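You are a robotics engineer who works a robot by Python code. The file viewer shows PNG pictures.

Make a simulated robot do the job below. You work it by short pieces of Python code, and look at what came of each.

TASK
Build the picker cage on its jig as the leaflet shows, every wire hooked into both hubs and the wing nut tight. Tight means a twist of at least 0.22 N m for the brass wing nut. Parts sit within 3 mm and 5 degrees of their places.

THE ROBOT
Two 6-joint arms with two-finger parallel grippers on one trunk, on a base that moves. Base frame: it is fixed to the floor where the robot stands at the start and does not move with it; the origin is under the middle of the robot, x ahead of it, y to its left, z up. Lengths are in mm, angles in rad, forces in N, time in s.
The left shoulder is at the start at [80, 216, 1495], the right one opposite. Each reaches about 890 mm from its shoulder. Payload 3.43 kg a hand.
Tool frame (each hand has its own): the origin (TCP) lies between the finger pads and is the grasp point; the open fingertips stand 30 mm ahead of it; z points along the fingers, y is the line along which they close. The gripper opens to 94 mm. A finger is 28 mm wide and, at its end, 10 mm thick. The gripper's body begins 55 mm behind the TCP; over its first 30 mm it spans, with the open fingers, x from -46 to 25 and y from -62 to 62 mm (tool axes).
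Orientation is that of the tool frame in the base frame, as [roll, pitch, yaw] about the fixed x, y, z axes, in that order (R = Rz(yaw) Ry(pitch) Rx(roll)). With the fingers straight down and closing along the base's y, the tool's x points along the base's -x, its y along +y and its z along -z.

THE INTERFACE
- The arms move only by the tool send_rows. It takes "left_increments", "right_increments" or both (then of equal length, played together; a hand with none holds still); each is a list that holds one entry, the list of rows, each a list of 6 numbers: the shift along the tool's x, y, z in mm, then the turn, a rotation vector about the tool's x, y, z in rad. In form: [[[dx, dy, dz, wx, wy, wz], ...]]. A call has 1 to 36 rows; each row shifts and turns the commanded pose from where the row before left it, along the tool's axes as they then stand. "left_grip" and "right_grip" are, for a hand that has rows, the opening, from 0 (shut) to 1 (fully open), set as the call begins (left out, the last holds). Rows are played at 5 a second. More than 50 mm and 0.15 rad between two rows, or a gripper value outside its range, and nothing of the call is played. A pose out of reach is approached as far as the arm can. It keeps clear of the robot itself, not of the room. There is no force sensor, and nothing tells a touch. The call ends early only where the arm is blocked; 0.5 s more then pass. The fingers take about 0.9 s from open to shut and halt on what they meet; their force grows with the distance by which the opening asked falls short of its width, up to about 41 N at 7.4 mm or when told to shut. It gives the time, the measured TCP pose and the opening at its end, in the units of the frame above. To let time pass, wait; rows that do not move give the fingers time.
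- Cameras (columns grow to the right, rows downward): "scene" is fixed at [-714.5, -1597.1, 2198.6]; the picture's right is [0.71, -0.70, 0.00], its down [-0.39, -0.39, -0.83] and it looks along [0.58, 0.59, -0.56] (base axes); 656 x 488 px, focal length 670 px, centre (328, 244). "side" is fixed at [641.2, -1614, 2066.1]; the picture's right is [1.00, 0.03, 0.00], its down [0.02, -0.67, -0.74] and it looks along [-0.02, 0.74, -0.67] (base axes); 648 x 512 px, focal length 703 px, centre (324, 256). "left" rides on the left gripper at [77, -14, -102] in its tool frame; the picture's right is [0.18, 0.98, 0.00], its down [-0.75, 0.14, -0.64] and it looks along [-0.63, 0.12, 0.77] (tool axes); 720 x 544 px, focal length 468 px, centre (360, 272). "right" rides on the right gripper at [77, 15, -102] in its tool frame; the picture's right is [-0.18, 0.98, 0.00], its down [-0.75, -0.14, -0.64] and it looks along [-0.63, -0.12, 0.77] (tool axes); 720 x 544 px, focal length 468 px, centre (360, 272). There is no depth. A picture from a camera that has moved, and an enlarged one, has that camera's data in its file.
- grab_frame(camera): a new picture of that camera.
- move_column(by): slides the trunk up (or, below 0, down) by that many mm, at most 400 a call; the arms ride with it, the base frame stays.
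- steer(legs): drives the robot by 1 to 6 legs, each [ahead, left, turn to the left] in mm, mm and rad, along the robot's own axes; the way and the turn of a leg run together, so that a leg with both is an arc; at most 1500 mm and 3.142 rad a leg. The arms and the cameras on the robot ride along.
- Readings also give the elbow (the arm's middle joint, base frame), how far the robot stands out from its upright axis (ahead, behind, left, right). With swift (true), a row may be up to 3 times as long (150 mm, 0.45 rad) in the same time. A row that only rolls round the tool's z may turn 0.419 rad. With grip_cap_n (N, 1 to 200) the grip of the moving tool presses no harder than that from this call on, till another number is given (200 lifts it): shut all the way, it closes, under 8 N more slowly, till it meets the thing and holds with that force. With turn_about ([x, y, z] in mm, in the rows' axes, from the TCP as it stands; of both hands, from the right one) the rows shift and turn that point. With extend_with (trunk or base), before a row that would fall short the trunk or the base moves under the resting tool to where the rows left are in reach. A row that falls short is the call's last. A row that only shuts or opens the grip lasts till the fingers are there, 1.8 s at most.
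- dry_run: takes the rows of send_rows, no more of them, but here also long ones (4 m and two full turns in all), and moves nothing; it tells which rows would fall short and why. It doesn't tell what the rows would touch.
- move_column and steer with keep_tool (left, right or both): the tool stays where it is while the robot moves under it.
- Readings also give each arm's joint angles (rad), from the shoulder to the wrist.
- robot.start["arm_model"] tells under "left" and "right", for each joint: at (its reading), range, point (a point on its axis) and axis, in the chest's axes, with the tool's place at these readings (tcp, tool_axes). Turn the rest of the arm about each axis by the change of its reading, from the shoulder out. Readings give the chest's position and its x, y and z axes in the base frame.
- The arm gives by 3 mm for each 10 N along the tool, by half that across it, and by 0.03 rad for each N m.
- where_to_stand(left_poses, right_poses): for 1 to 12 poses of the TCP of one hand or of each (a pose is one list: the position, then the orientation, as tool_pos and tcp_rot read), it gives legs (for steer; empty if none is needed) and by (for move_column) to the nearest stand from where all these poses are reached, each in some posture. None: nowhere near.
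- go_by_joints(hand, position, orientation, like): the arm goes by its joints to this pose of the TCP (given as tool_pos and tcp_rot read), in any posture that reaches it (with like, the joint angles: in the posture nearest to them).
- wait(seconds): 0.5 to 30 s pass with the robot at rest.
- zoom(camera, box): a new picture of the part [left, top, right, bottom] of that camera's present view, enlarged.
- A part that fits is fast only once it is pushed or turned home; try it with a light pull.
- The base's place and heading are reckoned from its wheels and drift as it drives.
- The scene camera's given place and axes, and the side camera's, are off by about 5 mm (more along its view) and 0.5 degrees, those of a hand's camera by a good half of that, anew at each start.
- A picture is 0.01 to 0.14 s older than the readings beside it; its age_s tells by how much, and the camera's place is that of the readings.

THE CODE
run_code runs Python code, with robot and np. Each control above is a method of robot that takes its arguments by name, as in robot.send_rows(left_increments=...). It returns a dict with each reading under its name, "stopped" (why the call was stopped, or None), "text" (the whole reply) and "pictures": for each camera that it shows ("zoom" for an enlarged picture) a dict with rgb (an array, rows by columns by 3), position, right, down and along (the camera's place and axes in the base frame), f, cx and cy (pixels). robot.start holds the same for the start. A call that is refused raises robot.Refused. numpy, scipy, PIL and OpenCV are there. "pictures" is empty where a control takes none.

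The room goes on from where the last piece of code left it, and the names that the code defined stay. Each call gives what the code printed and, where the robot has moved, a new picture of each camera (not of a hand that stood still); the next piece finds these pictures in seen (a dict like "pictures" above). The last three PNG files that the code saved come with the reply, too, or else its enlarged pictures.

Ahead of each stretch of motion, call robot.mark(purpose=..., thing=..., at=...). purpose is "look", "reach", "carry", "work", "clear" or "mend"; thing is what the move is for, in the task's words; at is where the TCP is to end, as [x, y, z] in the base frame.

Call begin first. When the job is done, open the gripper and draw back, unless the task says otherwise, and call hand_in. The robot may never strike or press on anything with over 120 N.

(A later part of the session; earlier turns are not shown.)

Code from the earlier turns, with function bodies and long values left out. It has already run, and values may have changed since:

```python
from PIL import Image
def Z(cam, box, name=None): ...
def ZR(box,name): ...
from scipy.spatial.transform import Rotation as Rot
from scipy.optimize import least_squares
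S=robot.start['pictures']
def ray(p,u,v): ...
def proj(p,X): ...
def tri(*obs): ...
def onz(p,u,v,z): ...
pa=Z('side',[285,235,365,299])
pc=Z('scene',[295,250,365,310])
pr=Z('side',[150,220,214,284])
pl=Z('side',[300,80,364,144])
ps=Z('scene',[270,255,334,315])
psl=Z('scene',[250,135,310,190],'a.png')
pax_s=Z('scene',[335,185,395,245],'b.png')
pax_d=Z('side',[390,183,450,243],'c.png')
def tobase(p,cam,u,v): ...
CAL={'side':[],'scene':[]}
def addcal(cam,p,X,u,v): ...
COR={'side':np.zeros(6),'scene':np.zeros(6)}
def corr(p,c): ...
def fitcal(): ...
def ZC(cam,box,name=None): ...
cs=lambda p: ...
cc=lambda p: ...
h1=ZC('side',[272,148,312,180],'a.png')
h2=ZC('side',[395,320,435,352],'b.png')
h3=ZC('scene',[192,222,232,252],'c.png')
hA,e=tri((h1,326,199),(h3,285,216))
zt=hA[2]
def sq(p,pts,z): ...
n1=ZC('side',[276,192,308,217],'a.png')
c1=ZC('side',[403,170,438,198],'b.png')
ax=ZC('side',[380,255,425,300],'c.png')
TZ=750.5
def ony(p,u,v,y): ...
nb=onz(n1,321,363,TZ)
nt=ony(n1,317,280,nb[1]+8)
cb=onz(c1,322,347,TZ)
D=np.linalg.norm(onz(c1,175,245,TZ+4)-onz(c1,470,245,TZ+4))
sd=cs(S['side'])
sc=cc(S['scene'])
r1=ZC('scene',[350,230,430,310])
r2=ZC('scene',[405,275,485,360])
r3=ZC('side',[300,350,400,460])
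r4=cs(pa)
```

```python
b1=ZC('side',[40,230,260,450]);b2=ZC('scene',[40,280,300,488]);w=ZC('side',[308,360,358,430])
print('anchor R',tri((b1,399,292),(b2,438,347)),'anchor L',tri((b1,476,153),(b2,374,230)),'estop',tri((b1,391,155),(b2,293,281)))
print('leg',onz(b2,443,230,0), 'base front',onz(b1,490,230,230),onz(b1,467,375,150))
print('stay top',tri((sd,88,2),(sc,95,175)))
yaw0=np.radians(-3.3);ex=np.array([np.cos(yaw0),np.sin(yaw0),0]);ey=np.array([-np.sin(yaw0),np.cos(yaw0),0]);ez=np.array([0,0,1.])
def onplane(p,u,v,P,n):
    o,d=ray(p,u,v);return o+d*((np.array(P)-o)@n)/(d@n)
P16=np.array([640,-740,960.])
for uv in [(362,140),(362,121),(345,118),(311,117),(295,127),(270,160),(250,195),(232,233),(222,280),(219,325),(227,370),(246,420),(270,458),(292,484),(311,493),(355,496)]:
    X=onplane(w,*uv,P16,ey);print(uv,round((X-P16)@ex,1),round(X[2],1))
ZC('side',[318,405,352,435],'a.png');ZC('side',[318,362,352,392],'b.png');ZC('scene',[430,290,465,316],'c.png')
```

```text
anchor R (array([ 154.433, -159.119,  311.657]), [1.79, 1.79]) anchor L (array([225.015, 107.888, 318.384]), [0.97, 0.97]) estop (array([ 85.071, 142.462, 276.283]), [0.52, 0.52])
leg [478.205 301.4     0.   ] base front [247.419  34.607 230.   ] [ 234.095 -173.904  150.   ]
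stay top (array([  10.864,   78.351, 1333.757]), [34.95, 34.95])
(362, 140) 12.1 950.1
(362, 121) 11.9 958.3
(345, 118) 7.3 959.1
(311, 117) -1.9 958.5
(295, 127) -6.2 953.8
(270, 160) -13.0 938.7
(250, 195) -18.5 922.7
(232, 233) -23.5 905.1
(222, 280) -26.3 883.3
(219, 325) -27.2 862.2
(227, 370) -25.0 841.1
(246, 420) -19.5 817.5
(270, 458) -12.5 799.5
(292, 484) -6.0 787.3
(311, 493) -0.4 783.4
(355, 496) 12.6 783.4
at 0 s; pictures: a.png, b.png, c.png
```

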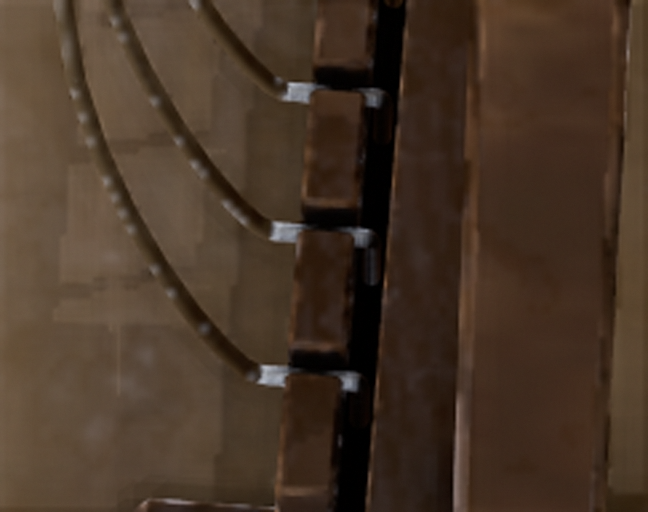

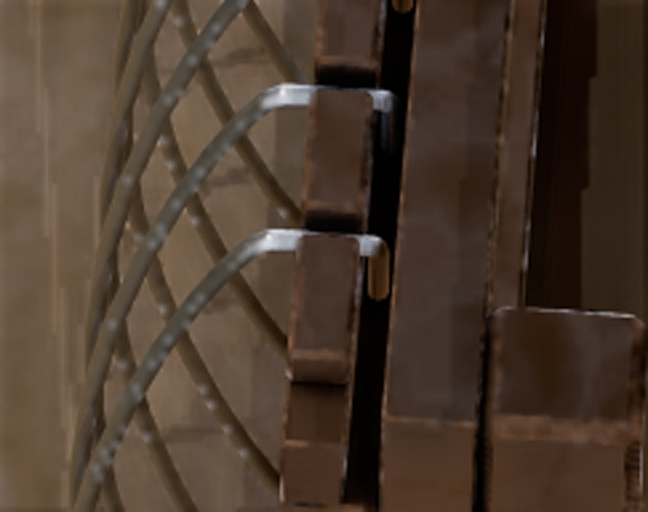

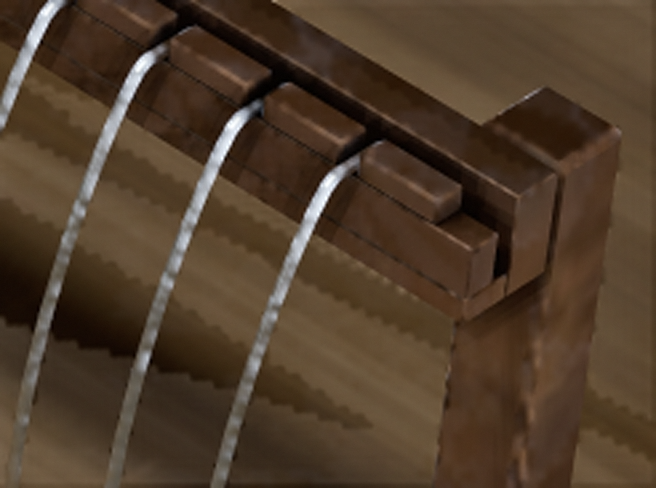

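```python
AM=robot.start['arm_model']
def rv(w): return Rot.from_rotvec(np.array(w,float)).as_matrix()
def Rz(a): return rv([0,0,a])
def Ry(a): return rv([0,a,0])
def Rx(a): return rv([a,0,0])
def rpy(r): return Rot.from_euler('xyz',r).as_matrix()
def torpy(R): return Rot.from_matrix(R).as_euler('xyz')
def logR(R): return Rot.from_matrix(R).as_rotvec()
def _rod(a,t):
    K=np.array([[0,-a[2],a[1]],[a[2],0,-a[0]],[-a[1],a[0],0]]);return np.eye(3)+np.sin(t)*K+(1-np.cos(t))*K@K
MOD={}
for h in AM:
    m=AM[h];ax_=np.array(m['axis'],float);n=np.linalg.norm(ax_,axis=1);n[n==0]=1
    MOD[h]=dict(at=np.array(m['at']),pt=np.array(m['point']),ax=ax_/n[:,None],tcp=np.array(m['tcp']),R=Rot.from_matrix(np.array(m['tool_axes']).T).as_matrix(),rg=np.array(m['range']))
def fk(h,q):
    m=MOD[h];R=np.eye(3);t=np.zeros(3);pts=[];axs=[]
    for i in range(7):
        pts.append(R@m['pt'][i]+t);axs.append(R@m['ax'][i])
        if i==2: continue
        Ri=_rod(m['ax'][i],q[i]-m['at'][i]);t=t+R@(m['pt'][i]-Ri@m['pt'][i]);R=R@Ri
    return R@m['tcp']+t,R@m['R'],np.array(pts),np.array(axs)
IDX=[0,1,3,4,5,6]
def ik(h,P,R,st,q0=None):
    # st=(x,y,heading,chest z)
    Rb=Rz(st[2]);o=np.array([st[0],st[1],st[3]]);p=Rb.T@(np.array(P,float)-o);Rc=Rb.T@R;m=MOD[h]
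    if q0 is None:
        w=p-205*Rc[:,2]-m['pt'][1];s=m['ax'][0][2];a=np.arctan2(w[1],w[0])
        q=np.array([a*s,0.4,0,1.3,0,-1.5,0.])
        Rt=fk(h,q)[1];xx=Rt.T@Rc[:,0];q[6]=-np.arctan2(xx[1],xx[0])
    else: q=np.array(q0,float)
    for it in range(80):
        t,Rt,pts,axs=fk(h,q);e=np.r_[p-t,logR(Rc@Rt.T)*200]
        if np.linalg.norm(e)<0.02:break
        J=np.array([np.r_[np.cross(axs[i],t-pts[i]),axs[i]*200] for i in IDX]).T
        dq=np.linalg.solve(J.T@J+25*np.eye(6),J.T@e);dq*=min(1,0.3/np.abs(dq).max());q[IDX]+=dq
        q[3]=max(q[3],0.12)
    mg=np.min(np.minimum(q-m['rg'][:,0],m['rg'][:,1]-q)[IDX])
    return q,float(np.linalg.norm(e)),float(mg),pts@Rb.T+o
RD=np.diag([-1.,1,-1])
def ori(az,tilt=0,camup=False):
    # fingers point down, leaning toward azimuth az by tilt; camera on the side away from az (or, camup, toward az)
    R=Rz(az)@Ry(-tilt)@RD
    return R@Rz(np.pi) if camup else R
print(ik('left',[623.1,-8.1,1138.3],RD,(0.7,0.5,0,1494.6))[:3],ik('right',[302.3,-452.3,1027.9],RD,(0.7,0.5,0,1494.6))[:3]);print(ori(0,0.5))
for q4 in (0.035,0.1,0.15,0.2,0.3,0.5,2.56):
    pts=fk('left',[0,0,0,q4,0,0,0])[2];print(q4,np.linalg.norm(pts[5]-pts[1]))
l1=ZC('side',[325,85,425,255],'a.png');l2=ZC('scene',[230,140,350,280],'b.png');l3=ZC('side',[0,0,260,400],'c.png')
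```

```text
(array([-0.392,  0.769,  0.   ,  1.182, -0.   , -1.95 ,  0.392]), 0.0004289680469449199, 0.056651887989229266) (array([ 0.819, -0.042,  0.   ,  2.052, -0.   , -2.01 , -0.819]), 0.001039614551151566, -0.0032641895922660424)
[[-0.878  0.     0.479]
 [ 0.     1.     0.   ]
 [-0.479  0.    -0.878]]
0.035 681.1519096762144
0.1 682.8129002356047
0.15 683.6020256265533
0.2 683.9657448783266
0.3 683.41631349372
0.5 677.2204926666325
2.56 269.30081079955124
at 0 s; pictures: a.png, b.png, c.png
```

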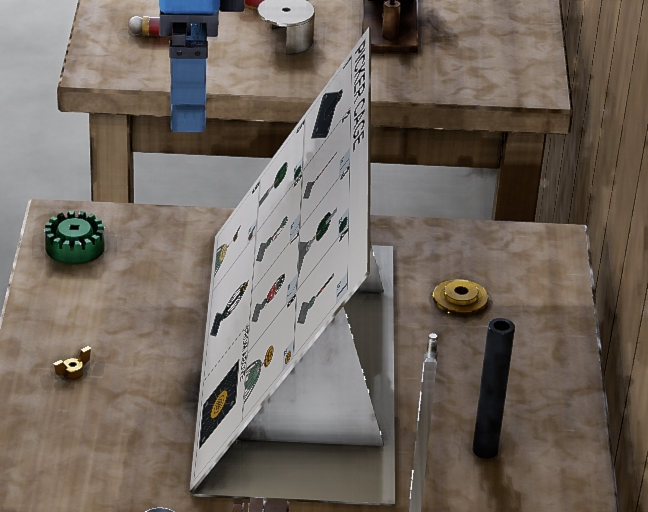

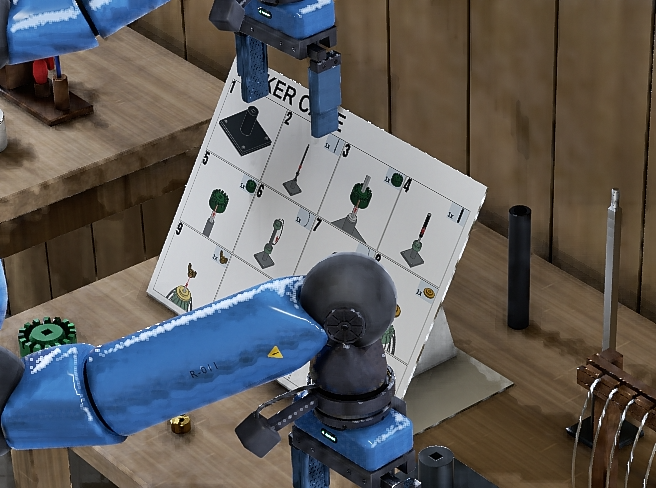

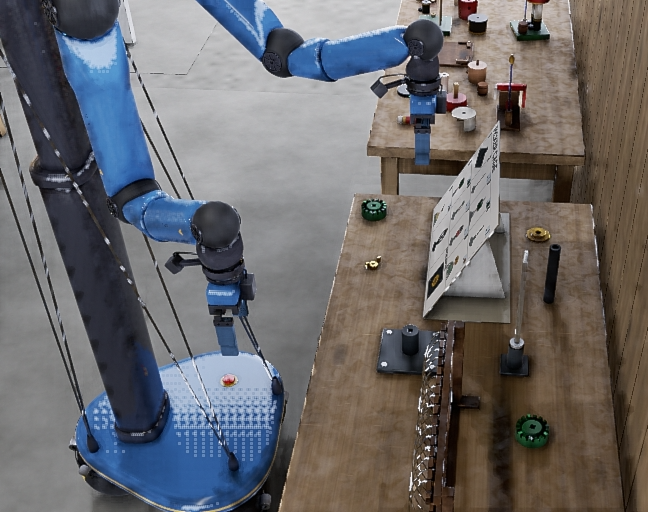

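```python
print('TR',tri((l1,369,277),(l2,487,187)),'TL',tri((l1,368,29),(l2,238,52)),'BL',tri((l1,216,234),(l2,147,291)),'nut',tri((l1,72,364),(l2,181,418)))
print('next table',onz(l1,57,85,750),onz(l1,570,108,750))
# stays: planes from each view
def line2(p1,a,b,p2,c,d):
    o1,d1=ray(p1,*a);_,d2=ray(p1,*b);n=np.cross(d1,d2)
    return [onplane(p2,*uv,o1,n) for uv in (c,d)]
print('stay R1',line2(b1,(388,290),(227,0),b2,(431,343),(238,0)),'R2',line2(b1,(391,290),(278,0),b2,(434,343),(296,0)))
print('stay L',line2(b1,(474,150),(412,40),b2,(372,228),(250,0)),line2(b1,(476,150),(423,40),b2,(374,228),(285,0)))
print('wall',onz(l3,597,210,750), 'wrist r', np.linalg.norm(ony(l3,403,40,-8)-ony(l3,443,40,-8))/2,'forearm r',np.linalg.norm(ony(l3,370,40,20)-ony(l3,375,73,20))/2)
print(robot.where_to_stand(left_poses=[[906,193,783,np.pi,0,np.pi]]) )
ZC('side',[200,0,360,135],'a.png');ZC('scene',[140,170,330,320],'b.png')
```

```text
TR (array([ 778.956, -133.443, 1012.194]), [2.35, 2.35]) TL (array([ 796.723,  282.797, 1014.605]), [0.15, 0.15]) BL (array([649.013, 292.106, 757.662]), [1.68, 1.68]) nut (array([507.249,  53.085, 765.356]), [0.35, 0.35])
next table [456.046 614.997 750.   ] [1065.825  578.736  750.   ]
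stay R1 [array([ 140.336, -165.225,  334.698]), array([ -41.626, -138.316, 1064.406])] R2 [array([ 145.807, -164.676,  329.824]), array([  42.958, -118.248, 1009.104])]
stay L [array([223.234, 109.652, 321.744]), array([ 72.545,  72.571, 891.32 ])] [array([226.773, 109.492, 319.368]), array([116.926,  58.64 , 875.405])]
wall [1066.34   309.455  750.   ] wrist r 37.34123252933392 forearm r 33.815177863570085
{'stopped': None, 'text': 'legs: [[225.0, 0.0, 0.0], [0.0, 0.0, -0.524]]\nby: -300.0', 'legs': [[225.0, 0.0, 0.0], [0.0, 0.0, -0.524]], 'by': -300.0, 'pictures': {}}
at 0 s; pictures: scene, side, a.png, b.png
```

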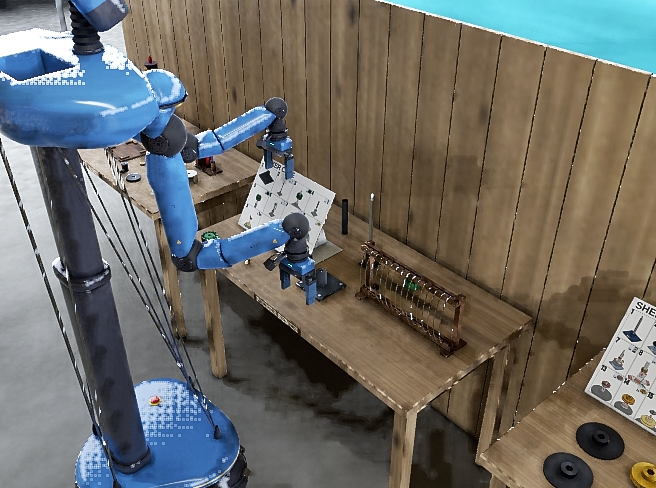

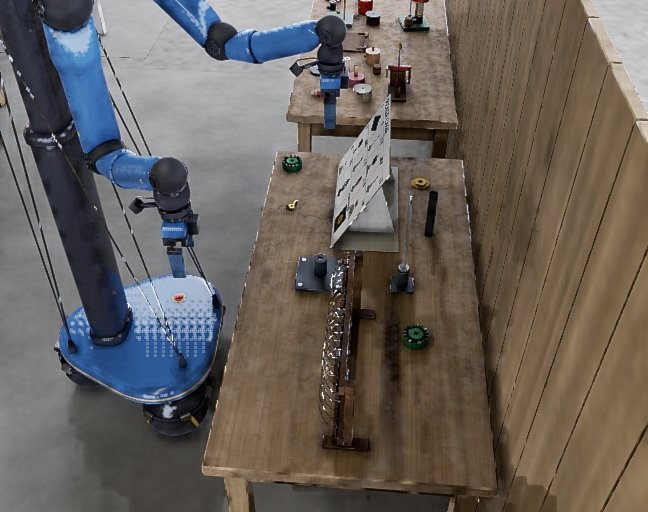

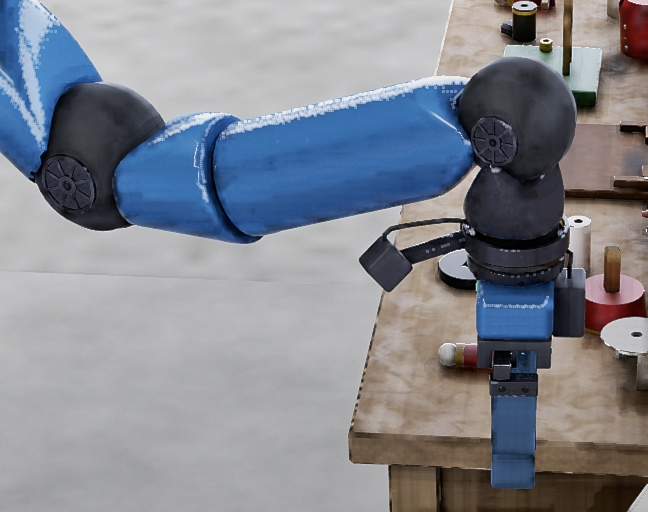

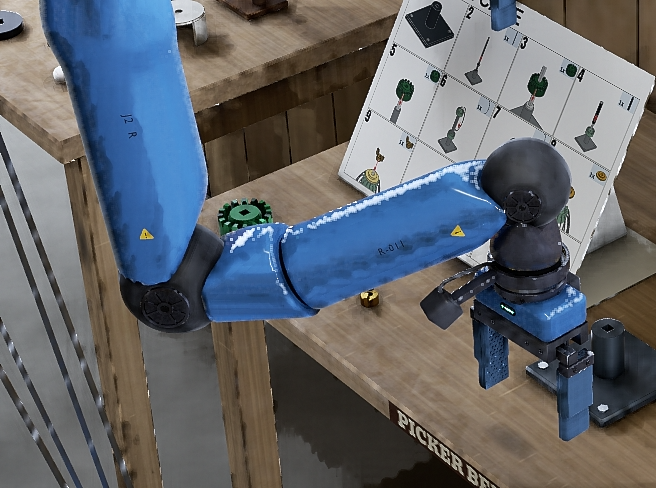

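```python
def box(c,hs,R=None): return (np.array(c,float),np.array(hs,float),np.eye(3) if R is None else R)
RT=Rz(yaw0)
bl,tr_,tl=np.array([649,292,755.]),np.array([777,-130,1014.]),np.array([800,283,1014.])
up=(tl-bl);Lh=np.linalg.norm(up);up/=Lh;ac=tl-tr_;Lw=np.linalg.norm(ac);ac/=Lw;up-=ac*(up@ac);up/=np.linalg.norm(up)
OBS=dict(table=box([712,-245,700],[308,596,50.5],RT),leaf=box((bl+tr_)/2,[Lh/2+2,Lw/2+2,4],np.array([up,ac,np.cross(up,ac)]).T),
 prop=box([785,82,840],[40,165,90],RT),rack=box([668,-570,858],[20,200,108],RT),wires=box([638,-568,872],[16,176,90],RT),
 holder=box([821,-270,785],[30,30,35]),axle0=box([820.5,-270,935],[6,6,118]),jig=box([603,-237,784],[18,18,34]),axle=box([603,-237,936],[6,6,119]),
 spacer=box([910.5,-55,826],[12,12,76]),wall=box([1110,-245,900],[60,1500,900],RT),cage=box([603,-237,925],[55,55,100]))
def sdf(b,P):
    q=np.abs((P-b[0])@b[2])-b[1];return np.linalg.norm(np.maximum(q,0),axis=1)+np.minimum(q.max(1),0)
def handpts(h,w=94):
    L=[[x,y,z,0] for x in(-46,-23,0,25) for y in(-52,-26,0,26,52) for z in(-55,-85)]
    L+=[[x,s*(w/2+t),z,0] for x in(-14,14) for s in(-1,1) for t,z in((0,30),(10,30),(15,5),(15,-25),(15,-55),(0,-10))]
    L+=[[80,14 if h=='right' else -14,-108,22],[55,0,-120,12],[0,0,-110,42],[0,0,-150,38],[-35,0,-100,20]]
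    return np.array(L,float)
def clear(h,P,R,pts,skip=(),w=94):
    hp=handpts(h,w);A=[np.c_[hp[:,:3]@R.T+P,hp[:,3]]]
    for a,b,r in((1,3,55),(3,4,45),(4,5,40)):
        s=np.linspace(0,1,12)[:,None];A.append(np.c_[pts[a]*(1-s)+pts[b]*s,np.full(12,r)])
    A=np.vstack(A);d={k:float((sdf(b,A[:,:3])-A[:,3]).min()) for k,b in OBS.items() if k not in skip}
    return [(k,round(d[k])) for k in sorted(d,key=d.get)[:3]]
def test(name,h,P,R,st,skip=(),w=94):
    q,e,mg,pts=ik(h,P,R,st);print(name,np.round(q,2),'err %.1f mg %.2f'%(e,mg),'elbow',np.round(pts[3]),clear(h,np.array(P,float),R,pts,skip,w));return q
d2r=np.radians
for cz in (1495,1400):
    st=(215,-80,0,cz);print('--',cz)
    for th in (20,30):
        test('axle pick','right',[820,-270,1025],ori(yaw0,d2r(th)),st,('axle0','axle','cage'),30)
        test('axle hi','right',[603,-237,1090],ori(yaw0,d2r(th)),st,('axle0','axle','cage'),10)
    test('hubA pick','left',[486,268,784],ori(d2r(35),d2r(50)),st)
    test('hubA hi','left',[595,-226,1100],ori(d2r(-56),d2r(50)),st,('cage',),64)
    test('hubA lo','left',[595,-226,857],ori(d2r(-56),d2r(50)),st,('cage',),64)
    for th in (35,45):
        test('sp pick','left',[910,-53,900],ori(d2r(-75),d2r(th)),st,('spacer','cage'),50)
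        test('sp hi','left',[603,-237,1215],ori(d2r(-52),d2r(th)),st,('spacer','cage'),24)
    for th in (20,30):
        test('hubB pick','right',[840,-458,786],ori(d2r(-16),d2r(th)),st,('cage',))
        test('hubB hi','right',[600,-237,1100],ori(d2r(5),d2r(th)),st,('cage',),64)
    test('w16','right',[612,-738,919],ori(yaw0),st,('wires',),8)
    test('near','right',[541,-237,1005],ori(yaw0),st,('cage',),8)
    test('far','right',[665,-237,1005],ori(yaw0+np.pi),st,('cage',),8)
```

```text
-- 1495
axle pick [-0.06  0.3   0.    1.57 -0.04 -1.52  0.12] err 0.0 mg 0.48 elbow [ 436. -286. 1160.] [('leaf', 98), ('rack', 137), ('wires', 170)]
axle hi [-0.26 -0.2   0.    2.38 -0.11 -1.84  0.27] err 0.0 mg 0.17 elbow [ 260. -305. 1133.] [('rack', 157), ('wires', 172), ('leaf', 178)]
axle pick [-0.07  0.2   0.    1.66 -0.07 -1.34  0.13] err 0.0 mg 0.67 elbow [ 404. -287. 1148.] [('leaf', 94), ('rack', 128), ('wires', 161)]
axle hi [-0.3  -0.31  0.    2.41 -0.18 -1.6   0.31] err 0.0 mg 0.15 elbow [ 221. -318. 1139.] [('rack', 158), ('wires', 171), ('leaf', 177)]
hubA pick [ 0.59 -0.48  0.    1.31  0.34  0.04 -0.33] err 0.0 mg 0.67 elbow [ 183.   61. 1157.] [('table', 3), ('leaf', 99), ('prop', 209)]
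hubA hi [-0.83 -0.07  0.    2.08  0.13 -1.14 -0.15] err 0.0 mg 0.49 elbow [ 302.  128. 1131.] [('axle', 28), ('leaf', 167), ('axle0', 175)]
hubA lo [-0.83 -0.02  0.    1.25  0.32 -0.37 -0.39] err 0.0 mg 1.04 elbow [ 314.  115. 1132.] [('jig', 12), ('axle', 18), ('leaf', 76)]
sp pick [-0.13  0.89  0.    0.12  0.68 -0.86 -1.56] err 45.4 mg 0.09 elbow [ 565.  101. 1254.] [('prop', 19), ('leaf', 53), ('wall', 99)]
sp hi [-0.87  0.29  0.    2.18  0.02 -1.86 -0.02] err 0.0 mg 0.15 elbow [ 384.   30. 1158.] [('axle', 128), ('axle0', 229), ('leaf', 243)]
sp pick [-0.09  0.83  0.    0.16  0.9  -0.89 -1.73] err 49.8 mg 0.13 elbow [ 553.  113. 1240.] [('prop', 16), ('leaf', 32), ('wall', 103)]
sp hi [-0.87  0.18  0.    2.24  0.03 -1.64 -0.03] err 0.0 mg 0.32 elbow [ 360.   58. 1145.] [('axle', 129), ('axle0', 231), ('leaf', 244)]
hubB pick [ 0.29  0.69  0.    0.16  0.01 -0.5  -0.02] err 38.5 mg 0.12 elbow [ 507. -359. 1206.] [('table', 3), ('rack', 17), ('wires', 43)]
hubB hi [-0.22 -0.2   0.    2.41 -0.05 -1.86  0.11] err 0.0 mg 0.14 elbow [ 260. -303. 1133.] [('axle', 28), ('rack', 148), ('wires', 157)]
hubB pick [ 0.29  0.52  0.    0.42  0.01 -0.42 -0.02] err 24.1 mg 0.39 elbow [ 536. -368. 1233.] [('rack', -7), ('table', 3), ('wires', 20)]
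hubB hi [-0.24 -0.32  0.    2.45 -0.08 -1.61  0.13] err 0.0 mg 0.11 elbow [ 218. -314. 1140.] [('axle', 28), ('rack', 146), ('wires', 156)]
w16 [ 0.95  0.62  0.    0.76 -0.   -1.38 -0.89] err 0.0 mg 0.63 elbow [ 434. -490. 1221.] [('rack', 8), ('table', 138), ('cage', 246)]
near [-0.23 -0.26  0.    2.18  0.   -1.92  0.29] err 0.0 mg 0.09 elbow [ 239. -309. 1136.] [('axle', 11), ('rack', 143), ('wires', 148)]
far [-0.16  0.07  0.    1.84  0.   -1.92  3.36] err 0.0 mg -0.35 elbow [ 358. -286. 1137.] [('axle', 11), ('axle0', 71), ('leaf', 107)]
-- 1400
axle pick [-0.06  0.38  0.    1.76 -0.04 -1.79  0.11] err 0.0 mg 0.21 elbow [ 463. -285. 1077.] [('leaf', 98), ('rack', 137), ('wires', 146)]
axle hi [-0.26  0.01  0.    2.55 -0.13 -2.22  0.22] err 0.0 mg -0.21 elbow [ 334. -285. 1038.] [('rack', 157), ('wires', 172), ('leaf', 178)]
axle pick [-0.07  0.28  0.    1.86 -0.07 -1.62  0.11] err 0.0 mg 0.39 elbow [ 431. -285. 1063.] [('leaf', 94), ('rack', 128), ('wires', 149)]
axle hi [-0.3  -0.11  0.    2.61 -0.19 -1.99  0.23] err 0.0 mg -0.05 elbow [ 290. -297. 1036.] [('rack', 158), ('wires', 171), ('leaf', 177)]
hubA pick [ 0.59 -0.66  0.    1.76 -0.06 -0.24  0.07] err 0.0 mg 0.49 elbow [ 135.   28. 1091.] [('table', 3), ('leaf', 99), ('prop', 209)]
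hubA hi [-0.83  0.06  0.    2.27  0.11 -1.46 -0.11] err 0.0 mg 0.30 elbow [ 334.   93. 1041.] [('axle', 28), ('leaf', 167), ('axle0', 175)]
hubA lo [-0.83 -0.11  0.    1.65  0.18 -0.68 -0.24] err 0.0 mg 0.92 elbow [ 293.  137. 1036.] [('jig', 12), ('axle', 18), ('leaf', 76)]
sp pick [-0.13  0.82  0.    0.51  0.62 -1.15 -1.39] err 0.0 mg 0.47 elbow [ 582.   99. 1180.] [('prop', 19), ('leaf', 31), ('wall', 99)]
sp hi [-0.87  0.52  0.    2.23  0.03 -2.14 -0.02] err 0.0 mg -0.13 elbow [ 431.  -26. 1103.] [('axle', 128), ('axle0', 229), ('leaf', 243)]
sp pick [-0.08  0.82  0.    0.44  0.84 -1.11 -1.56] err 0.0 mg 0.40 elbow [ 583.  111. 1179.] [('leaf', 13), ('prop', 16), ('wall', 103)]
sp hi [-0.87  0.41  0.    2.32  0.03 -1.95 -0.02] err 0.0 mg 0.06 elbow [ 410.   -1. 1083.] [('axle', 129), ('axle0', 231), ('leaf', 244)]
hubB pick [ 0.29  0.49  0.    0.82  0.   -0.96 -0.01] err 0.0 mg 0.79 elbow [ 488. -353. 1097.] [('rack', -7), ('table', 3), ('wires', 6)]
hubB hi [-0.22  0.03  0.    2.58 -0.06 -2.26  0.09] err 0.0 mg -0.25 elbow [ 340. -285. 1039.] [('axle', 28), ('rack', 148), ('wires', 157)]
hubB pick [ 0.29  0.38  0.    0.95  0.01 -0.8  -0.02] err 0.0 mg 0.91 elbow [ 455. -344. 1077.] [('rack', -29), ('wires', -19), ('table', 3)]
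hubB hi [-0.24 -0.1   0.    2.65 -0.08 -2.02  0.09] err 0.0 mg -0.08 elbow [ 294. -296. 1036.] [('axle', 28), ('rack', 146), ('wires', 156)]
w16 [ 0.95  0.56  0.    1.16 -0.   -1.72 -0.89] err 0.0 mg 0.29 elbow [ 426. -478. 1114.] [('rack', 8), ('table', 138), ('cage', 185)]
near [-0.23 -0.14  0.    2.4   0.   -2.26  0.29] err 0.0 mg -0.25 elbow [ 280. -299. 1036.] [('axle', 11), ('rack', 143), ('wires', 148)]
far [-0.16  0.17  0.    2.04  0.   -2.21  3.36] err 0.0 mg -0.35 elbow [ 392. -280. 1050.] [('axle', 11), ('axle0', 71), ('leaf', 107)]
at 0 s; pictures: none, as the robot has not moved
```

```python
def score(h,P,R,st,skip,w):
    q,e,mg,pts=ik(h,P,R,st)
    if e>0.5 or q[3]<0.45: return -99,mg
    return clear(h,np.array(P,float),R,pts,skip,w)[0][1],mg
for bx,by,hd in ((230,-80,0),(230,-140,0)):
    print('==',bx,by,hd)
    for th in (10,15,20,25):
        best=[]
        for az in (-106,-75,-45,-16,15,45,74):
            for cz in (1440,1410,1380,1350,1320):
                c,mg=score('right',[843,-459,786],ori(d2r(az),d2r(th)),(bx,by,hd,cz),('cage','table','axle0'),80)
                if c>-99: best.append((c,az,cz,round(mg,2)));break
        print('hubB',th,best,'hi',[round(ik('right',[600,-237,1100],ori(d2r(a),d2r(th)),(bx,by,hd,1505))[2],2) for a in (-30,5,40)])
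    for th in (25,30,35):
        best=[]
        for az in (-130,-110,-90,-70):
            for cz in (1440,1410,1380,1350,1320):
                c,mg=score('left',[910,-55,900],ori(d2r(az),d2r(th)),(bx,by,hd,cz),('cage','table','axle0','spacer'),50)
                if c>-99: best.append((c,az,cz,round(mg,2)));break
        print('sp',th,best,'hi',round(ik('left',[603,-237,1215],ori(d2r(-50),d2r(th)),(bx,by,hd,1505))[2],2))
```

```text
== 230 -80 0
hubB 10 [(15, -106, 1350, -1.63), (20, -75, 1380, 0.63), (28, -45, 1410, 0.51), (22, -16, 1410, 0.56), (26, 15, 1410, 0.49), (18, 45, 1380, 0.6), (13, 74, 1350, -1.59)] hi [-0.08, -0.03, -0.06]
hubB 15 [(16, -106, 1350, -1.57), (12, -75, 1380, 0.68), (13, -45, 1410, 0.65), (8, -16, 1410, 0.71), (12, 15, 1410, 0.63), (10, 45, 1380, 0.65), (13, 74, 1350, -1.54)] hi [-0.01, 0.07, 0.03]
hubB 20 [(18, -106, 1350, -1.51), (26, -75, 1410, 0.43), (17, -45, 1440, 0.44), (7, -16, 1440, 0.57), (-2, 15, 1410, 0.71), (1, 45, 1380, 0.67), (13, 74, 1350, -1.47)] hi [0.07, 0.14, 0.13]
hubB 25 [(24, -106, 1350, -1.44), (20, -75, 1410, 0.45), (3, -45, 1440, 0.54), (-9, -16, 1440, 0.66), (-3, 15, 1440, 0.5), (-6, 45, 1380, 0.68), (-9, 74, 1320, -1.48)] hi [0.14, 0.12, 0.15]
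sp 25 [(39, -90, 1380, 0.48), (25, -70, 1410, 0.65)] hi -0.02
sp 30 [(38, -90, 1380, 0.45), (17, -70, 1440, 0.45)] hi 0.07
sp 35 [(21, -90, 1350, 0.57), (10, -70, 1440, 0.47)] hi 0.17
== 230 -140 0
hubB 10 [(30, -106, 1380, -1.5), (34, -75, 1410, 0.48), (20, -45, 1410, 0.65), (15, -16, 1410, 0.71), (17, 15, 1410, 0.68), (27, 45, 1410, 0.54), (21, 74, 1380, 0.61)] hi [-0.11, -0.04, -0.04]
hubB 15 [(35, -106, 1380, -1.44), (26, -75, 1410, 0.52), (26, -45, 1440, 0.47), (16, -16, 1440, 0.59), (19, 15, 1440, 0.53), (17, 45, 1410, 0.61), (20, 74, 1380, 0.58)] hi [-0.05, 0.06, 0.05]
hubB 20 [(11, -106, 1350, -1.43), (20, -75, 1410, 0.54), (12, -45, 1440, 0.58), (2, -16, 1440, 0.7), (5, 15, 1440, 0.63), (7, 45, 1410, 0.64), (18, 74, 1380, 0.52)] hi [0.01, 0.16, 0.16]
hubB 25 [(15, -106, 1350, -1.37), (14, -75, 1410, 0.53), (0, -45, 1440, 0.64), (-12, -16, 1440, 0.77), (-9, 15, 1440, 0.7), (-2, 45, 1410, 0.66), (18, 74, 1380, -1.47)] hi [0.07, 0.17, 0.17]
sp 25 [(37, -110, 1320, 0.37), (39, -90, 1380, 0.58), (25, -70, 1440, 0.53)] hi -0.08
sp 30 [(38, -90, 1380, 0.55), (17, -70, 1440, 0.55)] hi 0.02
sp 35 [(35, -90, 1380, 0.48), (10, -70, 1440, 0.55)] hi 0.12
at 0 s; pictures: none, as the robot has not moved
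```

```python
from PIL import ImageDraw
ST=robot.start
def pose(r,h): return np.array(r[h+'_tool_pos'],float),rpy(r[h+'_tcp_rot'])
def intool(p,P,R):
    q=dict(p);q['position']=R.T@(np.array(p['position'])-P)
    for k in('right','down','along'):q[k]=R.T@np.array(p[k])
    return q
for h in('left','right'):
    q=intool(S[h],*pose(ST,h));print(h,q['position'],q['right'],q['down'],q['along'])
def draw(p,polys,name,col=(255,255,0),dots=()):
    im=Image.fromarray(p['rgb']).copy();d=ImageDraw.Draw(im)
    for L in polys:
        uv=proj(p,np.array(L,float))-0.5;d.line([tuple(x) for x in uv],fill=col,width=1)
    for X in dots:
        u,v=proj(p,X)-0.5;d.ellipse([u-2,v-2,u+2,v+2],outline=(255,0,0))
    im.save(name)
def fingers(w): return [[[-14,s*w/2,-40],[-14,s*w/2,30],[14,s*w/2,30],[14,s*w/2,-40]] for s in(-1,1)]+[[[14,s*w/2,30],[14,s*(w/2+10),30],[14,s*(w/2+10),5],[14,s*(w/2+15),5],[14,s*(w/2+15),-40]] for s in(-1,1)]
fr1=intool(Z('right',[90,170,290,321]),*pose(ST,'right'));fr2=intool(Z('right',[470,115,670,266]),*pose(ST,'right'))
draw(fr1,fingers(94),'a.png');draw(fr2,fingers(94),'b.png')
fl1=intool(Z('left',[60,115,260,266]),*pose(ST,'left'));fl2=intool(Z('left',[450,170,650,321]),*pose(ST,'left'))
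draw(fl1,fingers(94),'c.png')
```

```text
left [  76.492  -15.186 -100.633] [0.184 0.983 0.   ] [-0.753  0.141 -0.642] [-0.631  0.118  0.767]
right [  79.007   13.592 -101.001] [-0.184  0.983 -0.001] [-0.753 -0.141 -0.643] [-0.632 -0.118  0.766]
at 0 s; pictures: a.png, b.png, c.png
```

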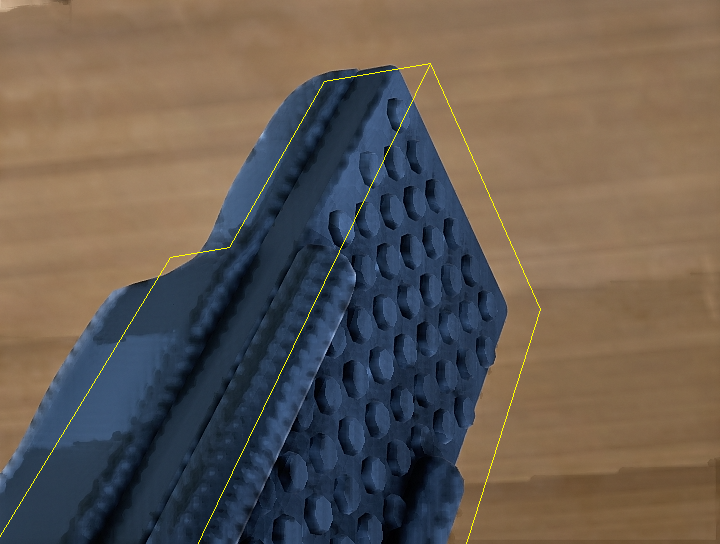

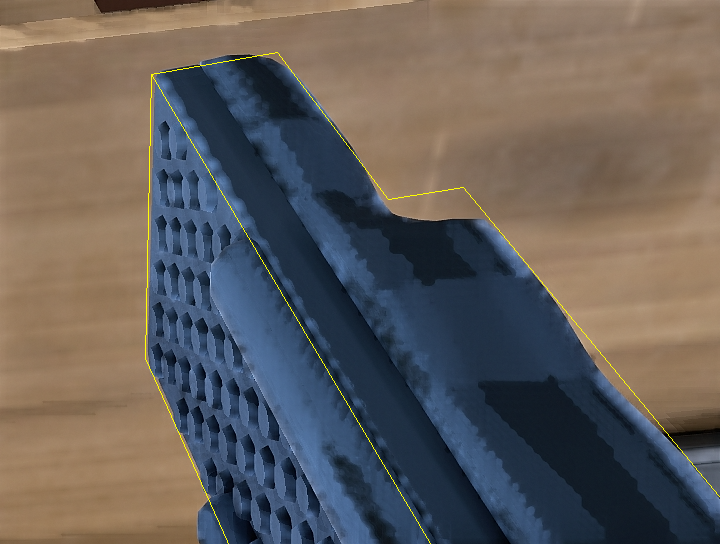

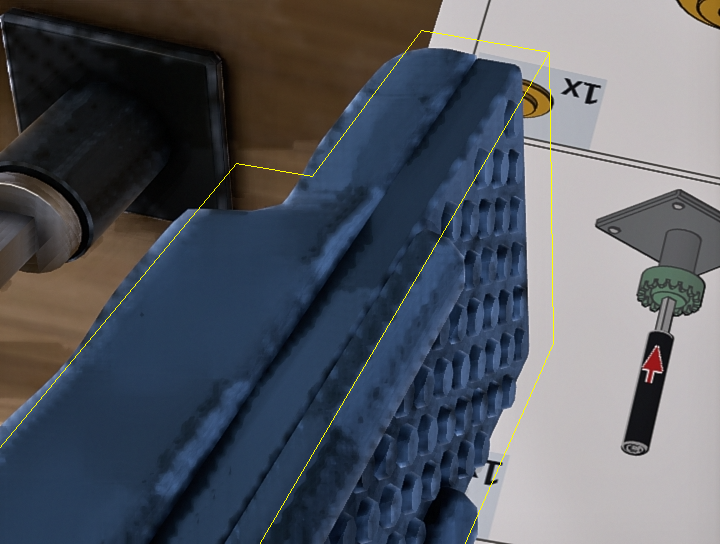

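```python
def mont(ps,name,cols=2):
    ims=[p['rgb'] if isinstance(p,dict) else p for p in ps];H=max(i.shape[0] for i in ims);W=max(i.shape[1] for i in ims)
    rows=-(-len(ims)//cols);M=np.zeros((rows*H,cols*W,3),np.uint8)
    for k,i in enumerate(ims): M[k//cols*H:k//cols*H+i.shape[0],k%cols*W:k%cols*W+i.shape[1]]=i
    Image.fromarray(M).save(name)
g=[Z('right',[150,180,270,270]),Z('right',[470,128,590,218]),Z('left',[140,125,260,215]),Z('left',[455,183,575,273])]
for p in g: print(p['f'],p['cx'],p['cy'])
mont(g[:2],'a.png');mont(g[2:],'b.png')
print(S['left']['position'].tolist(),S['left']['along'].tolist(),S['right']['position'].tolist(),S['right']['along'].tolist(),ST['right_tcp_rot'],ST['left_tcp_rot'],ST['right_joint angles'])
```

```text
2808.2 1260.0 554.0
2808.2 -660.0 866.0
2808.2 1320.0 884.0
2808.2 -570.0 536.0
[546.7, -23.3, 1239.0] [0.6306, 0.118, -0.7671] [223.2, -438.5, 1128.8] [0.6329, -0.1195, -0.7649] [-3.14, 0.001, 3.141] [3.141, -0.001, 3.141] [0.819, -0.047, 0.0, 2.059, 0.0, -2.011, -0.819]
at 0 s; pictures: a.png, b.png
```

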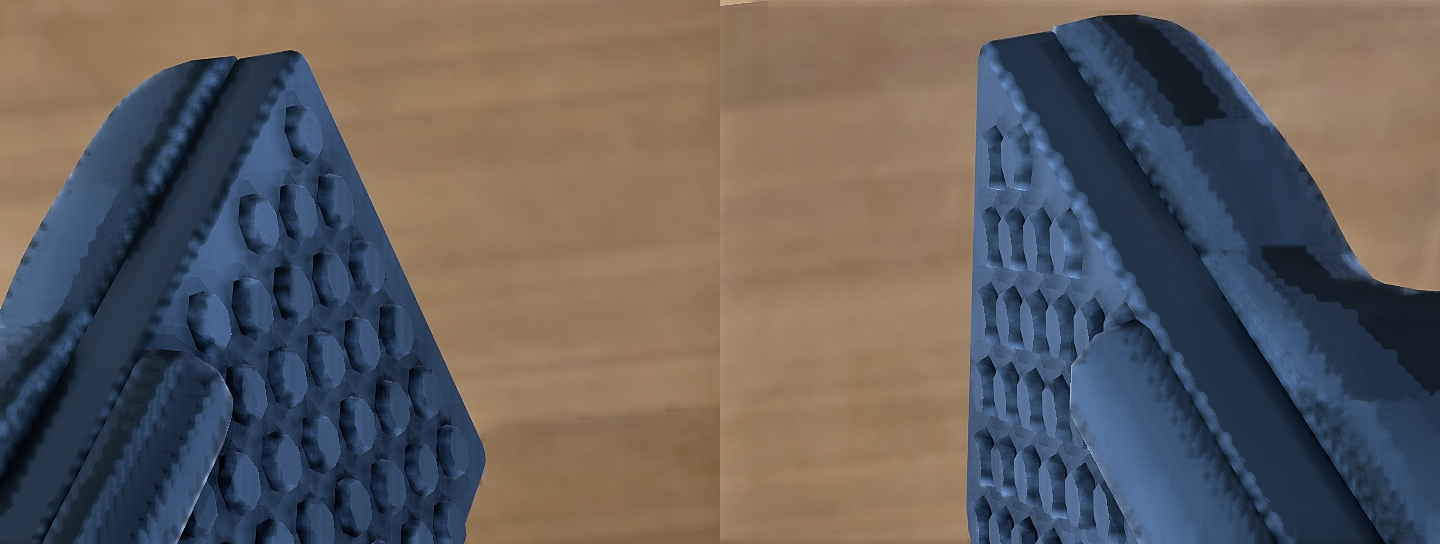

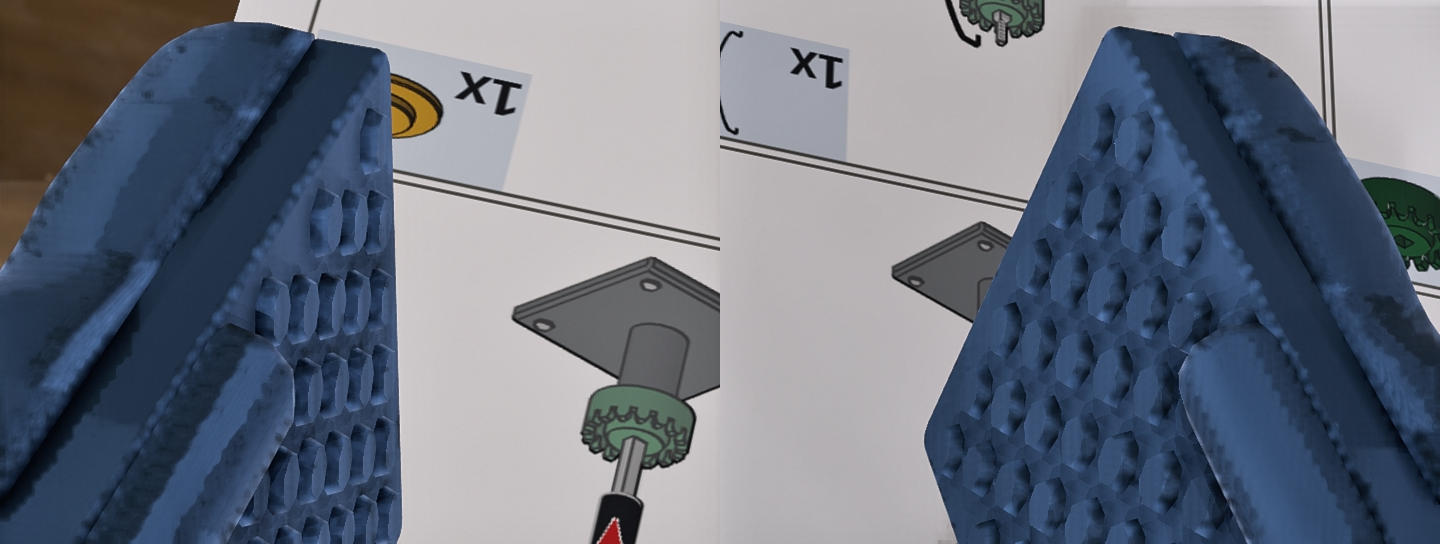

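```python
def nomcam(h):
    s=1 if h=='right' else -1;a=s*d2r(10.6);pit=np.arcsin(0.6422)
    Rr=Rz(a);return dict(position=np.array([77,s*14.45,-102.]),right=Rr@[0,1,0],down=Rr@[-np.cos(pit),0,-np.sin(pit)],along=Rr@[-np.sin(pit),0,np.cos(pit)],f=468.03,cx=360.,cy=272.)
print(nomcam('right'))
def basepx(p,u,v): k=468.03/p['f'];return np.array([(u-p['cx'])*k+360,(v-p['cy'])*k+272])
FOB={'right':[(1,-1,basepx(g[0],301,47)),(-1,-1,basepx(g[0],487,462)),(1,1,basepx(g[1],259,41)),(-1,1,basepx(g[1],246,512))],
     'left':[(1,-1,basepx(g[2],389,48)),(-1,-1,basepx(g[2],403,528)),(1,1,basepx(g[3],388,23)),(-1,1,basepx(g[3],202,440))]}
def f(x):
    r=[]
    for k,h in enumerate(('right','left')):
        c=x[6*k:6*k+6];q=corr(nomcam(h),c)
        for sx,sy,uv in FOB[h]: r+=list((proj(q,[sx*x[12],sy*x[13],x[14]])-uv)/0.4)
        r+=list(c[:3]/1.7)+list(c[3:]/0.003)
    return np.array(r+[(x[12]-14)/.3,(x[13]-47.5)/1,(x[14]-30)/.3])
r=least_squares(f,np.r_[np.zeros(12),14,47.5,30]);print(r.x,r.fun)
HC={'right':r.x[:6].copy(),'left':r.x[6:12].copy()}
def handcam(h,p,P,R,c=None):
    q=corr(nomcam(h),HC[h] if c is None else c);o=dict(rgb=p.get('rgb'),f=p['f'],cx=p['cx'],cy=p['cy'],position=R@q['position']+P)
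    for k in('right','down','along'):o[k]=R@q[k]
    return o
```

```text
{'position': array([  77.  ,   14.45, -102.  ]), 'right': array([-0.184,  0.983,  0.   ]), 'down': array([-0.753, -0.141, -0.642]), 'along': array([-0.631, -0.118,  0.767]), 'f': 468.03, 'cx': 360.0, 'cy': 272.0}
[ 1.22   0.309  0.827 -0.002  0.001 -0.001  0.497  0.011  1.348  0.001  0.002  0.001 13.973 48.627 29.932] [-0.386  0.91   0.551 -1.232 -0.269 -1.019  0.196  1.281  0.718  0.182  0.486 -0.524  0.263 -0.379  0.132 -0.039 -0.206  0.17   0.652  0.727 -0.665
 -1.009  0.292  0.006  0.793  0.281  0.515  0.326 -0.091  1.127 -0.226]
at 0 s; pictures: none, as the robot has not moved
```

```python
CMD={};LAST={};LOG=[]
def keep(r):
    LAST.update({k:v for k,v in r.items() if k not in('pictures','text')});return r
keep(ST)
def stand():
    c=LAST['chest position'];a=np.array(LAST['chest axes']);return (c[0],c[1],float(np.arctan2(a[0][1],a[0][0])),c[2])
def lerp(A,B,t): return (A[0]+(B[0]-A[0])*t,A[1]@rv(logR(A[1].T@B[1])*t))
def W(P,R,v=45,b=0): return (np.array(P,float),np.array(R,float),v,b)
def glen(A,B): return max(np.linalg.norm(B[0]-A[0]),300*np.linalg.norm(logR(A[1].T@B[1])))
def plan(start,wps,acc=16):
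    K=[(start[0],start[1],45,0)]+list(wps);D=[K[0][:2]];V=[];n=len(K)
    L=[max(glen(K[i],K[i+1]),1e-6) for i in range(n-1)]
    for i in range(n-1):
        f0=min(K[i][3]/L[i],0.5 if i<n-2 else 0.95) if i>0 else 0
        f1=min(K[i+1][3]/L[i],0.5 if i>0 else 0.95) if i<n-2 else 0
        for t in np.linspace(f0,1-f1,41)[1:]: D.append(lerp(K[i],K[i+1],t));V.append(K[i+1][2])
        if f1>0:
            g_=min(K[i+1][3]/L[i+1],0.5 if i+1<n-2 else 0.95);A=D[-1];C=lerp(K[i+1],K[i+2],g_)
            for t in np.linspace(0,1,31)[1:]:
                D.append(lerp(lerp(A,K[i+1],t),lerp(K[i+1],C,t),t));V.append(K[i+1][2]*(1-t)+K[i+2][2]*t)
    ds=np.array([max(glen(D[i],D[i+1]),1e-9) for i in range(len(D)-1)])
    dt=np.array([max(np.linalg.norm(D[i+1][0]-D[i][0])/V[i],np.linalg.norm(logR(D[i][1].T@D[i+1][1]))/0.143,1e-12) for i in range(len(D)-1)])
    v=np.where(ds>1e-6,ds/dt,50.);v[0]=min(v[0],6);v[-1]=min(v[-1],4)
    for i in range(1,len(v)): v[i]=min(v[i],np.sqrt(v[i-1]**2+2*acc*ds[i]))
    for i in range(len(v)-2,-1,-1): v[i]=min(v[i],np.sqrt(v[i+1]**2+2*acc*ds[i]))
    T=np.r_[0,np.cumsum(np.where((np.arange(len(v))==0)|(np.arange(len(v))==len(v)-1),ds/np.maximum(v,np.minimum(ds/dt,np.sqrt(acc*ds))),ds/v))]
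    return D,T
def sample(D,T,n):
    out=[]
    for t in np.linspace(0,T[-1],n+1)[1:]:
        i=min(max(np.searchsorted(T,t)-1,0),len(D)-2);out.append(lerp(D[i],D[i+1],min(1,(t-T[i])/max(T[i+1]-T[i],1e-12))))
    return out
def torows(start,ps):
    rows=[];A=start
    for B in ps: rows.append([round(float(x),5) for x in np.r_[A[1].T@(B[0]-A[0]),logR(A[1].T@B[1])]]);A=B
    return rows
def build(paths):
    pl={h:plan(CMD[h],w) for h,w in paths.items()};n=max(1,int(np.ceil(max(T[-1] for D,T in pl.values())-1e-6)))
    return {h:sample(*pl[h],n) for h in pl},n
def check(paths,skip=(),w=94,every=3,dry=True):
    ps,n=build(paths);print('rows',n)
    for h in ps:
        q=np.array(LAST[h+'_joint angles']);worst=(1e9,);wm=9;we=0;dq=0
        for i,(P,R) in enumerate(ps[h]):
            q2,e,mg,pts=ik(h,P,R,stand(),q);dq=max(dq,np.abs(q2-q).max());q=q2;c=clear(h,P,R,pts,skip,w if np.isscalar(w) else w[h]);wm=min(wm,mg);we=max(we,e)
            if c[0][1]<worst[0]: worst=(c[0][1],c[0][0],i)
            if every and(i%every==0 or i==n-1): print(' ',h,i,np.round(P),np.round(q,2),c[:2])
        print(h,'worst',worst,'margin %.2f err %.1f dq %.2f'%(wm,we,dq))
    if dry and n<=36: print(robot.dry_run(**{h+'_increments':[torows(CMD[h],ps[h])] for h in ps})['text'])
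def report(hs):
    for h in hs:
        P,R=pose(LAST,h);q=LAST[h+'_joint angles'];st=stand();Pf=Rz(st[2])@fk(h,q)[0]+[st[0],st[1],st[3]]
        print(h,'cmd',np.round(CMD[h][0],1),'meas-cmd',np.round(P-CMD[h][0],1),'fk-cmd',np.round(Pf-CMD[h][0],1),'rot',np.round(logR(R@CMD[h][1].T),4),'w',LAST[h+'_grip_width'],'q',q,'cz',st[3],'t',LAST['time'])
def go(left=None,right=None,lg=None,rg=None,quiet=False,tail=0,**kw):
    paths={h:w for h,w in(('left',left),('right',right)) if w is not None};ps,n=build(paths)
    for h in ps: ps[h]+=[ps[h][-1]]*tail
    return play(ps,lg,rg,quiet,**kw)
def play(ps,lg=None,rg=None,quiet=False,**kw):
    n=len(next(iter(ps.values())));k=-(-n//36);m=-(-n//k)
    for a in range(0,n,m):
        args={h+'_increments':[torows(CMD[h],ps[h][a:a+m])] for h in ps}
        if a==0:
            if lg is not None: args['left_grip']=lg/94
            if rg is not None: args['right_grip']=rg/94
        r=keep(robot.send_rows(**args,**kw))
        for h in ps: CMD[h]=ps[h][a:a+m][-1];LOG.append((h,CMD[h],pose(r,h),r[h+'_joint angles'],stand()))
        if r['stopped']: print('STOPPED',r['text']);report(ps);raise RuntimeError('stopped')
    if not quiet: report(ps)
    return r
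def grip(h,w,**kw): return play({h:[CMD[h]]},lg=w if h=='left' else None,rg=w if h=='right' else None,**kw)
def mark(p,t,at): robot.mark(purpose=p,thing=t,at=[round(float(x),1) for x in at])
mark('reach','axle',[532,-532,1028])
r=keep(robot.steer(legs=[[230,-80,0]]));print(r['text'])
```

```text
time: 2.9
left_tool_pos: [850.4, -90.8, 1139.3]
left_tcp_rot: [3.141, -0.001, 3.139]
left_grip_width: 94.1
left_joint angles: [-0.391, 0.77, 0.0, 1.182, 0.0, -1.951, 0.391]
left_elbow: [566.1, 27.9, 1260.2]
right_tool_pos: [526.7, -533.7, 1027.6]
right_tcp_rot: [-3.14, 0.001, 3.14]
right_grip_width: 93.8
right_joint angles: [0.819, -0.045, 0.0, 2.058, 0.0, -2.009, -0.819]
right_elbow: [319.8, -313.0, 1134.4]
trunk travel left (down, up): [-826.0, 14.0]
robot x, y, heading: [226.2, -81.2, 0.003]
stands out: [672.0, 406.0, 367.0, 514.0]
chest position: [227.5, -80.6, 1495.1]
chest axes: [[1.0, -0.0015, 0.0008], [0.0015, 1.0, -0.0002], [-0.0008, 0.0002, 1.0]]
at 3 s; pictures: scene, right, left, side
```

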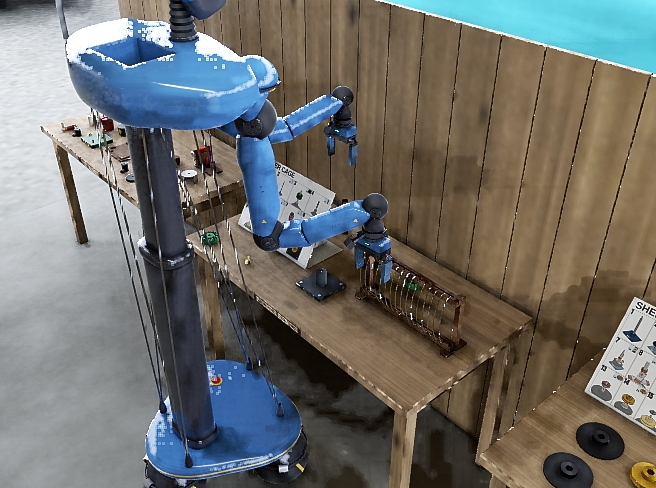

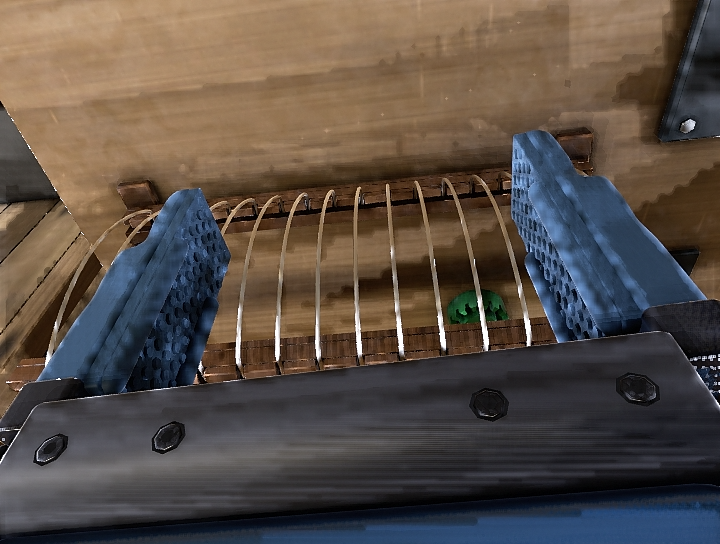

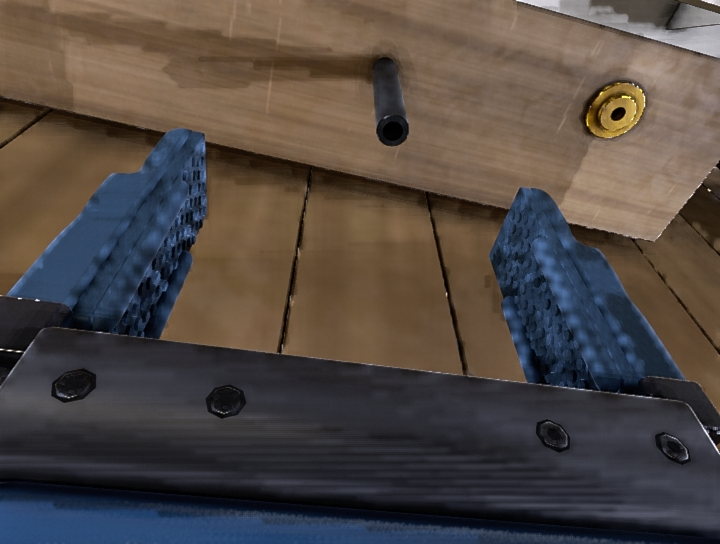

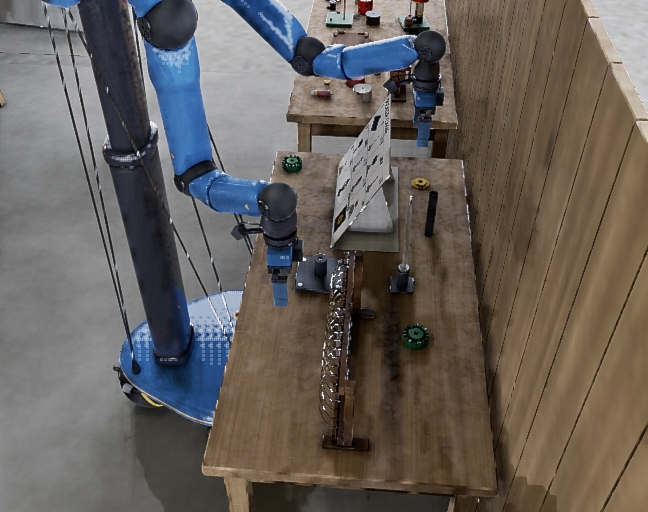

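```python
def campose(h,p):
    q=nomcam(h);A=np.array([q['right'],q['down'],q['along']]).T;B=np.array([p['right'],p['down'],p['along']]).T
    R=Rot.from_matrix(B@A.T).as_matrix();return np.array(p['position'])-R@q['position'],R
def fkpose(h):
    st=stand();t,R=fk(h,LAST[h+'_joint angles'])[:2];return Rz(st[2])@t+[st[0],st[1],st[3]],Rz(st[2])@R
for h in('left','right'):
    c=campose(h,seen[h]);print(h,pose(LAST,h)[0],c[0],fkpose(h)[0],logR(c[1]@RD.T),logR(pose(LAST,h)[1]@RD.T),logR(fkpose(h)[1]@RD.T))
    c=campose(h,S[h]);print('  start',pose(ST,h)[0],c[0],logR(c[1]@RD.T))
def fbox(P,R,w,s): 
    L=[[-14,s*(w/2+10),5],[-14,s*(w/2+10),30],[14,s*(w/2+10),30],[14,s*(w/2+10),5]] if s<0 else [[-14,w/2+1.6,5],[-14,w/2+1.6,30],[14,w/2+1.6,30],[14,w/2+1.6,5]]
    return np.array(L)@R.T+P
def ZA(cam,X,half=30):
    b=corr(S[cam],COR[cam]);u,v=proj(b,X);H,Wd=S[cam]['rgb'].shape[:2];hv=half*H/Wd
    return ZC(cam,[int(round(u-half)),int(round(v-hv)),int(round(u+half)),int(round(v+hv))])
ims=[]
for h in('left','right'):
    P,R=pose(LAST,h)
    for cam in('side','scene'):
        p=ZA(cam,P+R@[0,-15,20],30);draw(p,[fbox(P,R,94,-1),fbox(P,R,94,1)],'t.png');ims.append(np.array(Image.open('t.png')))
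mont(ims,'a.png')
RK0=Z('right',[200,165,520,405],'b.png');RK0pose=pose(LAST,'right');RK0cp=campose('right',RK0)
SP0=Z('left',[330,45,460,160]);CP0=Z('left',[555,65,675,155]);L0pose=pose(LAST,'left');L0cp=campose('left',SP0);mont([SP0,CP0],'c.png')
JG0=Z('right',[600,60,720,150]);RK1=seen['right']
```

```text
left [ 850.4  -90.8 1139.3] [ 850.223  -90.858 1137.216] [ 850.538  -89.789 1139.801] [ 0.001 -0.    -0.001] [ 0.001  0.001 -0.003] [-0.001 -0.001 -0.002]
  start [ 623.1   -8.1 1138.3] [ 623.615   -8.865 1136.934] [ 0.     0.001 -0.001]
right [ 526.7 -533.7 1027.6] [ 527.859 -534.887 1026.674] [ 528.116 -533.508 1029.173] [-0.004 -0.003 -0.002] [-0.002 -0.001 -0.002] [-0.003 -0.003 -0.002]
  start [ 302.3 -452.3 1027.9] [ 300.423 -453.13  1026.994] [-0.001 -0.002 -0.001]
at 3 s; pictures: a.png, b.png, c.png
```

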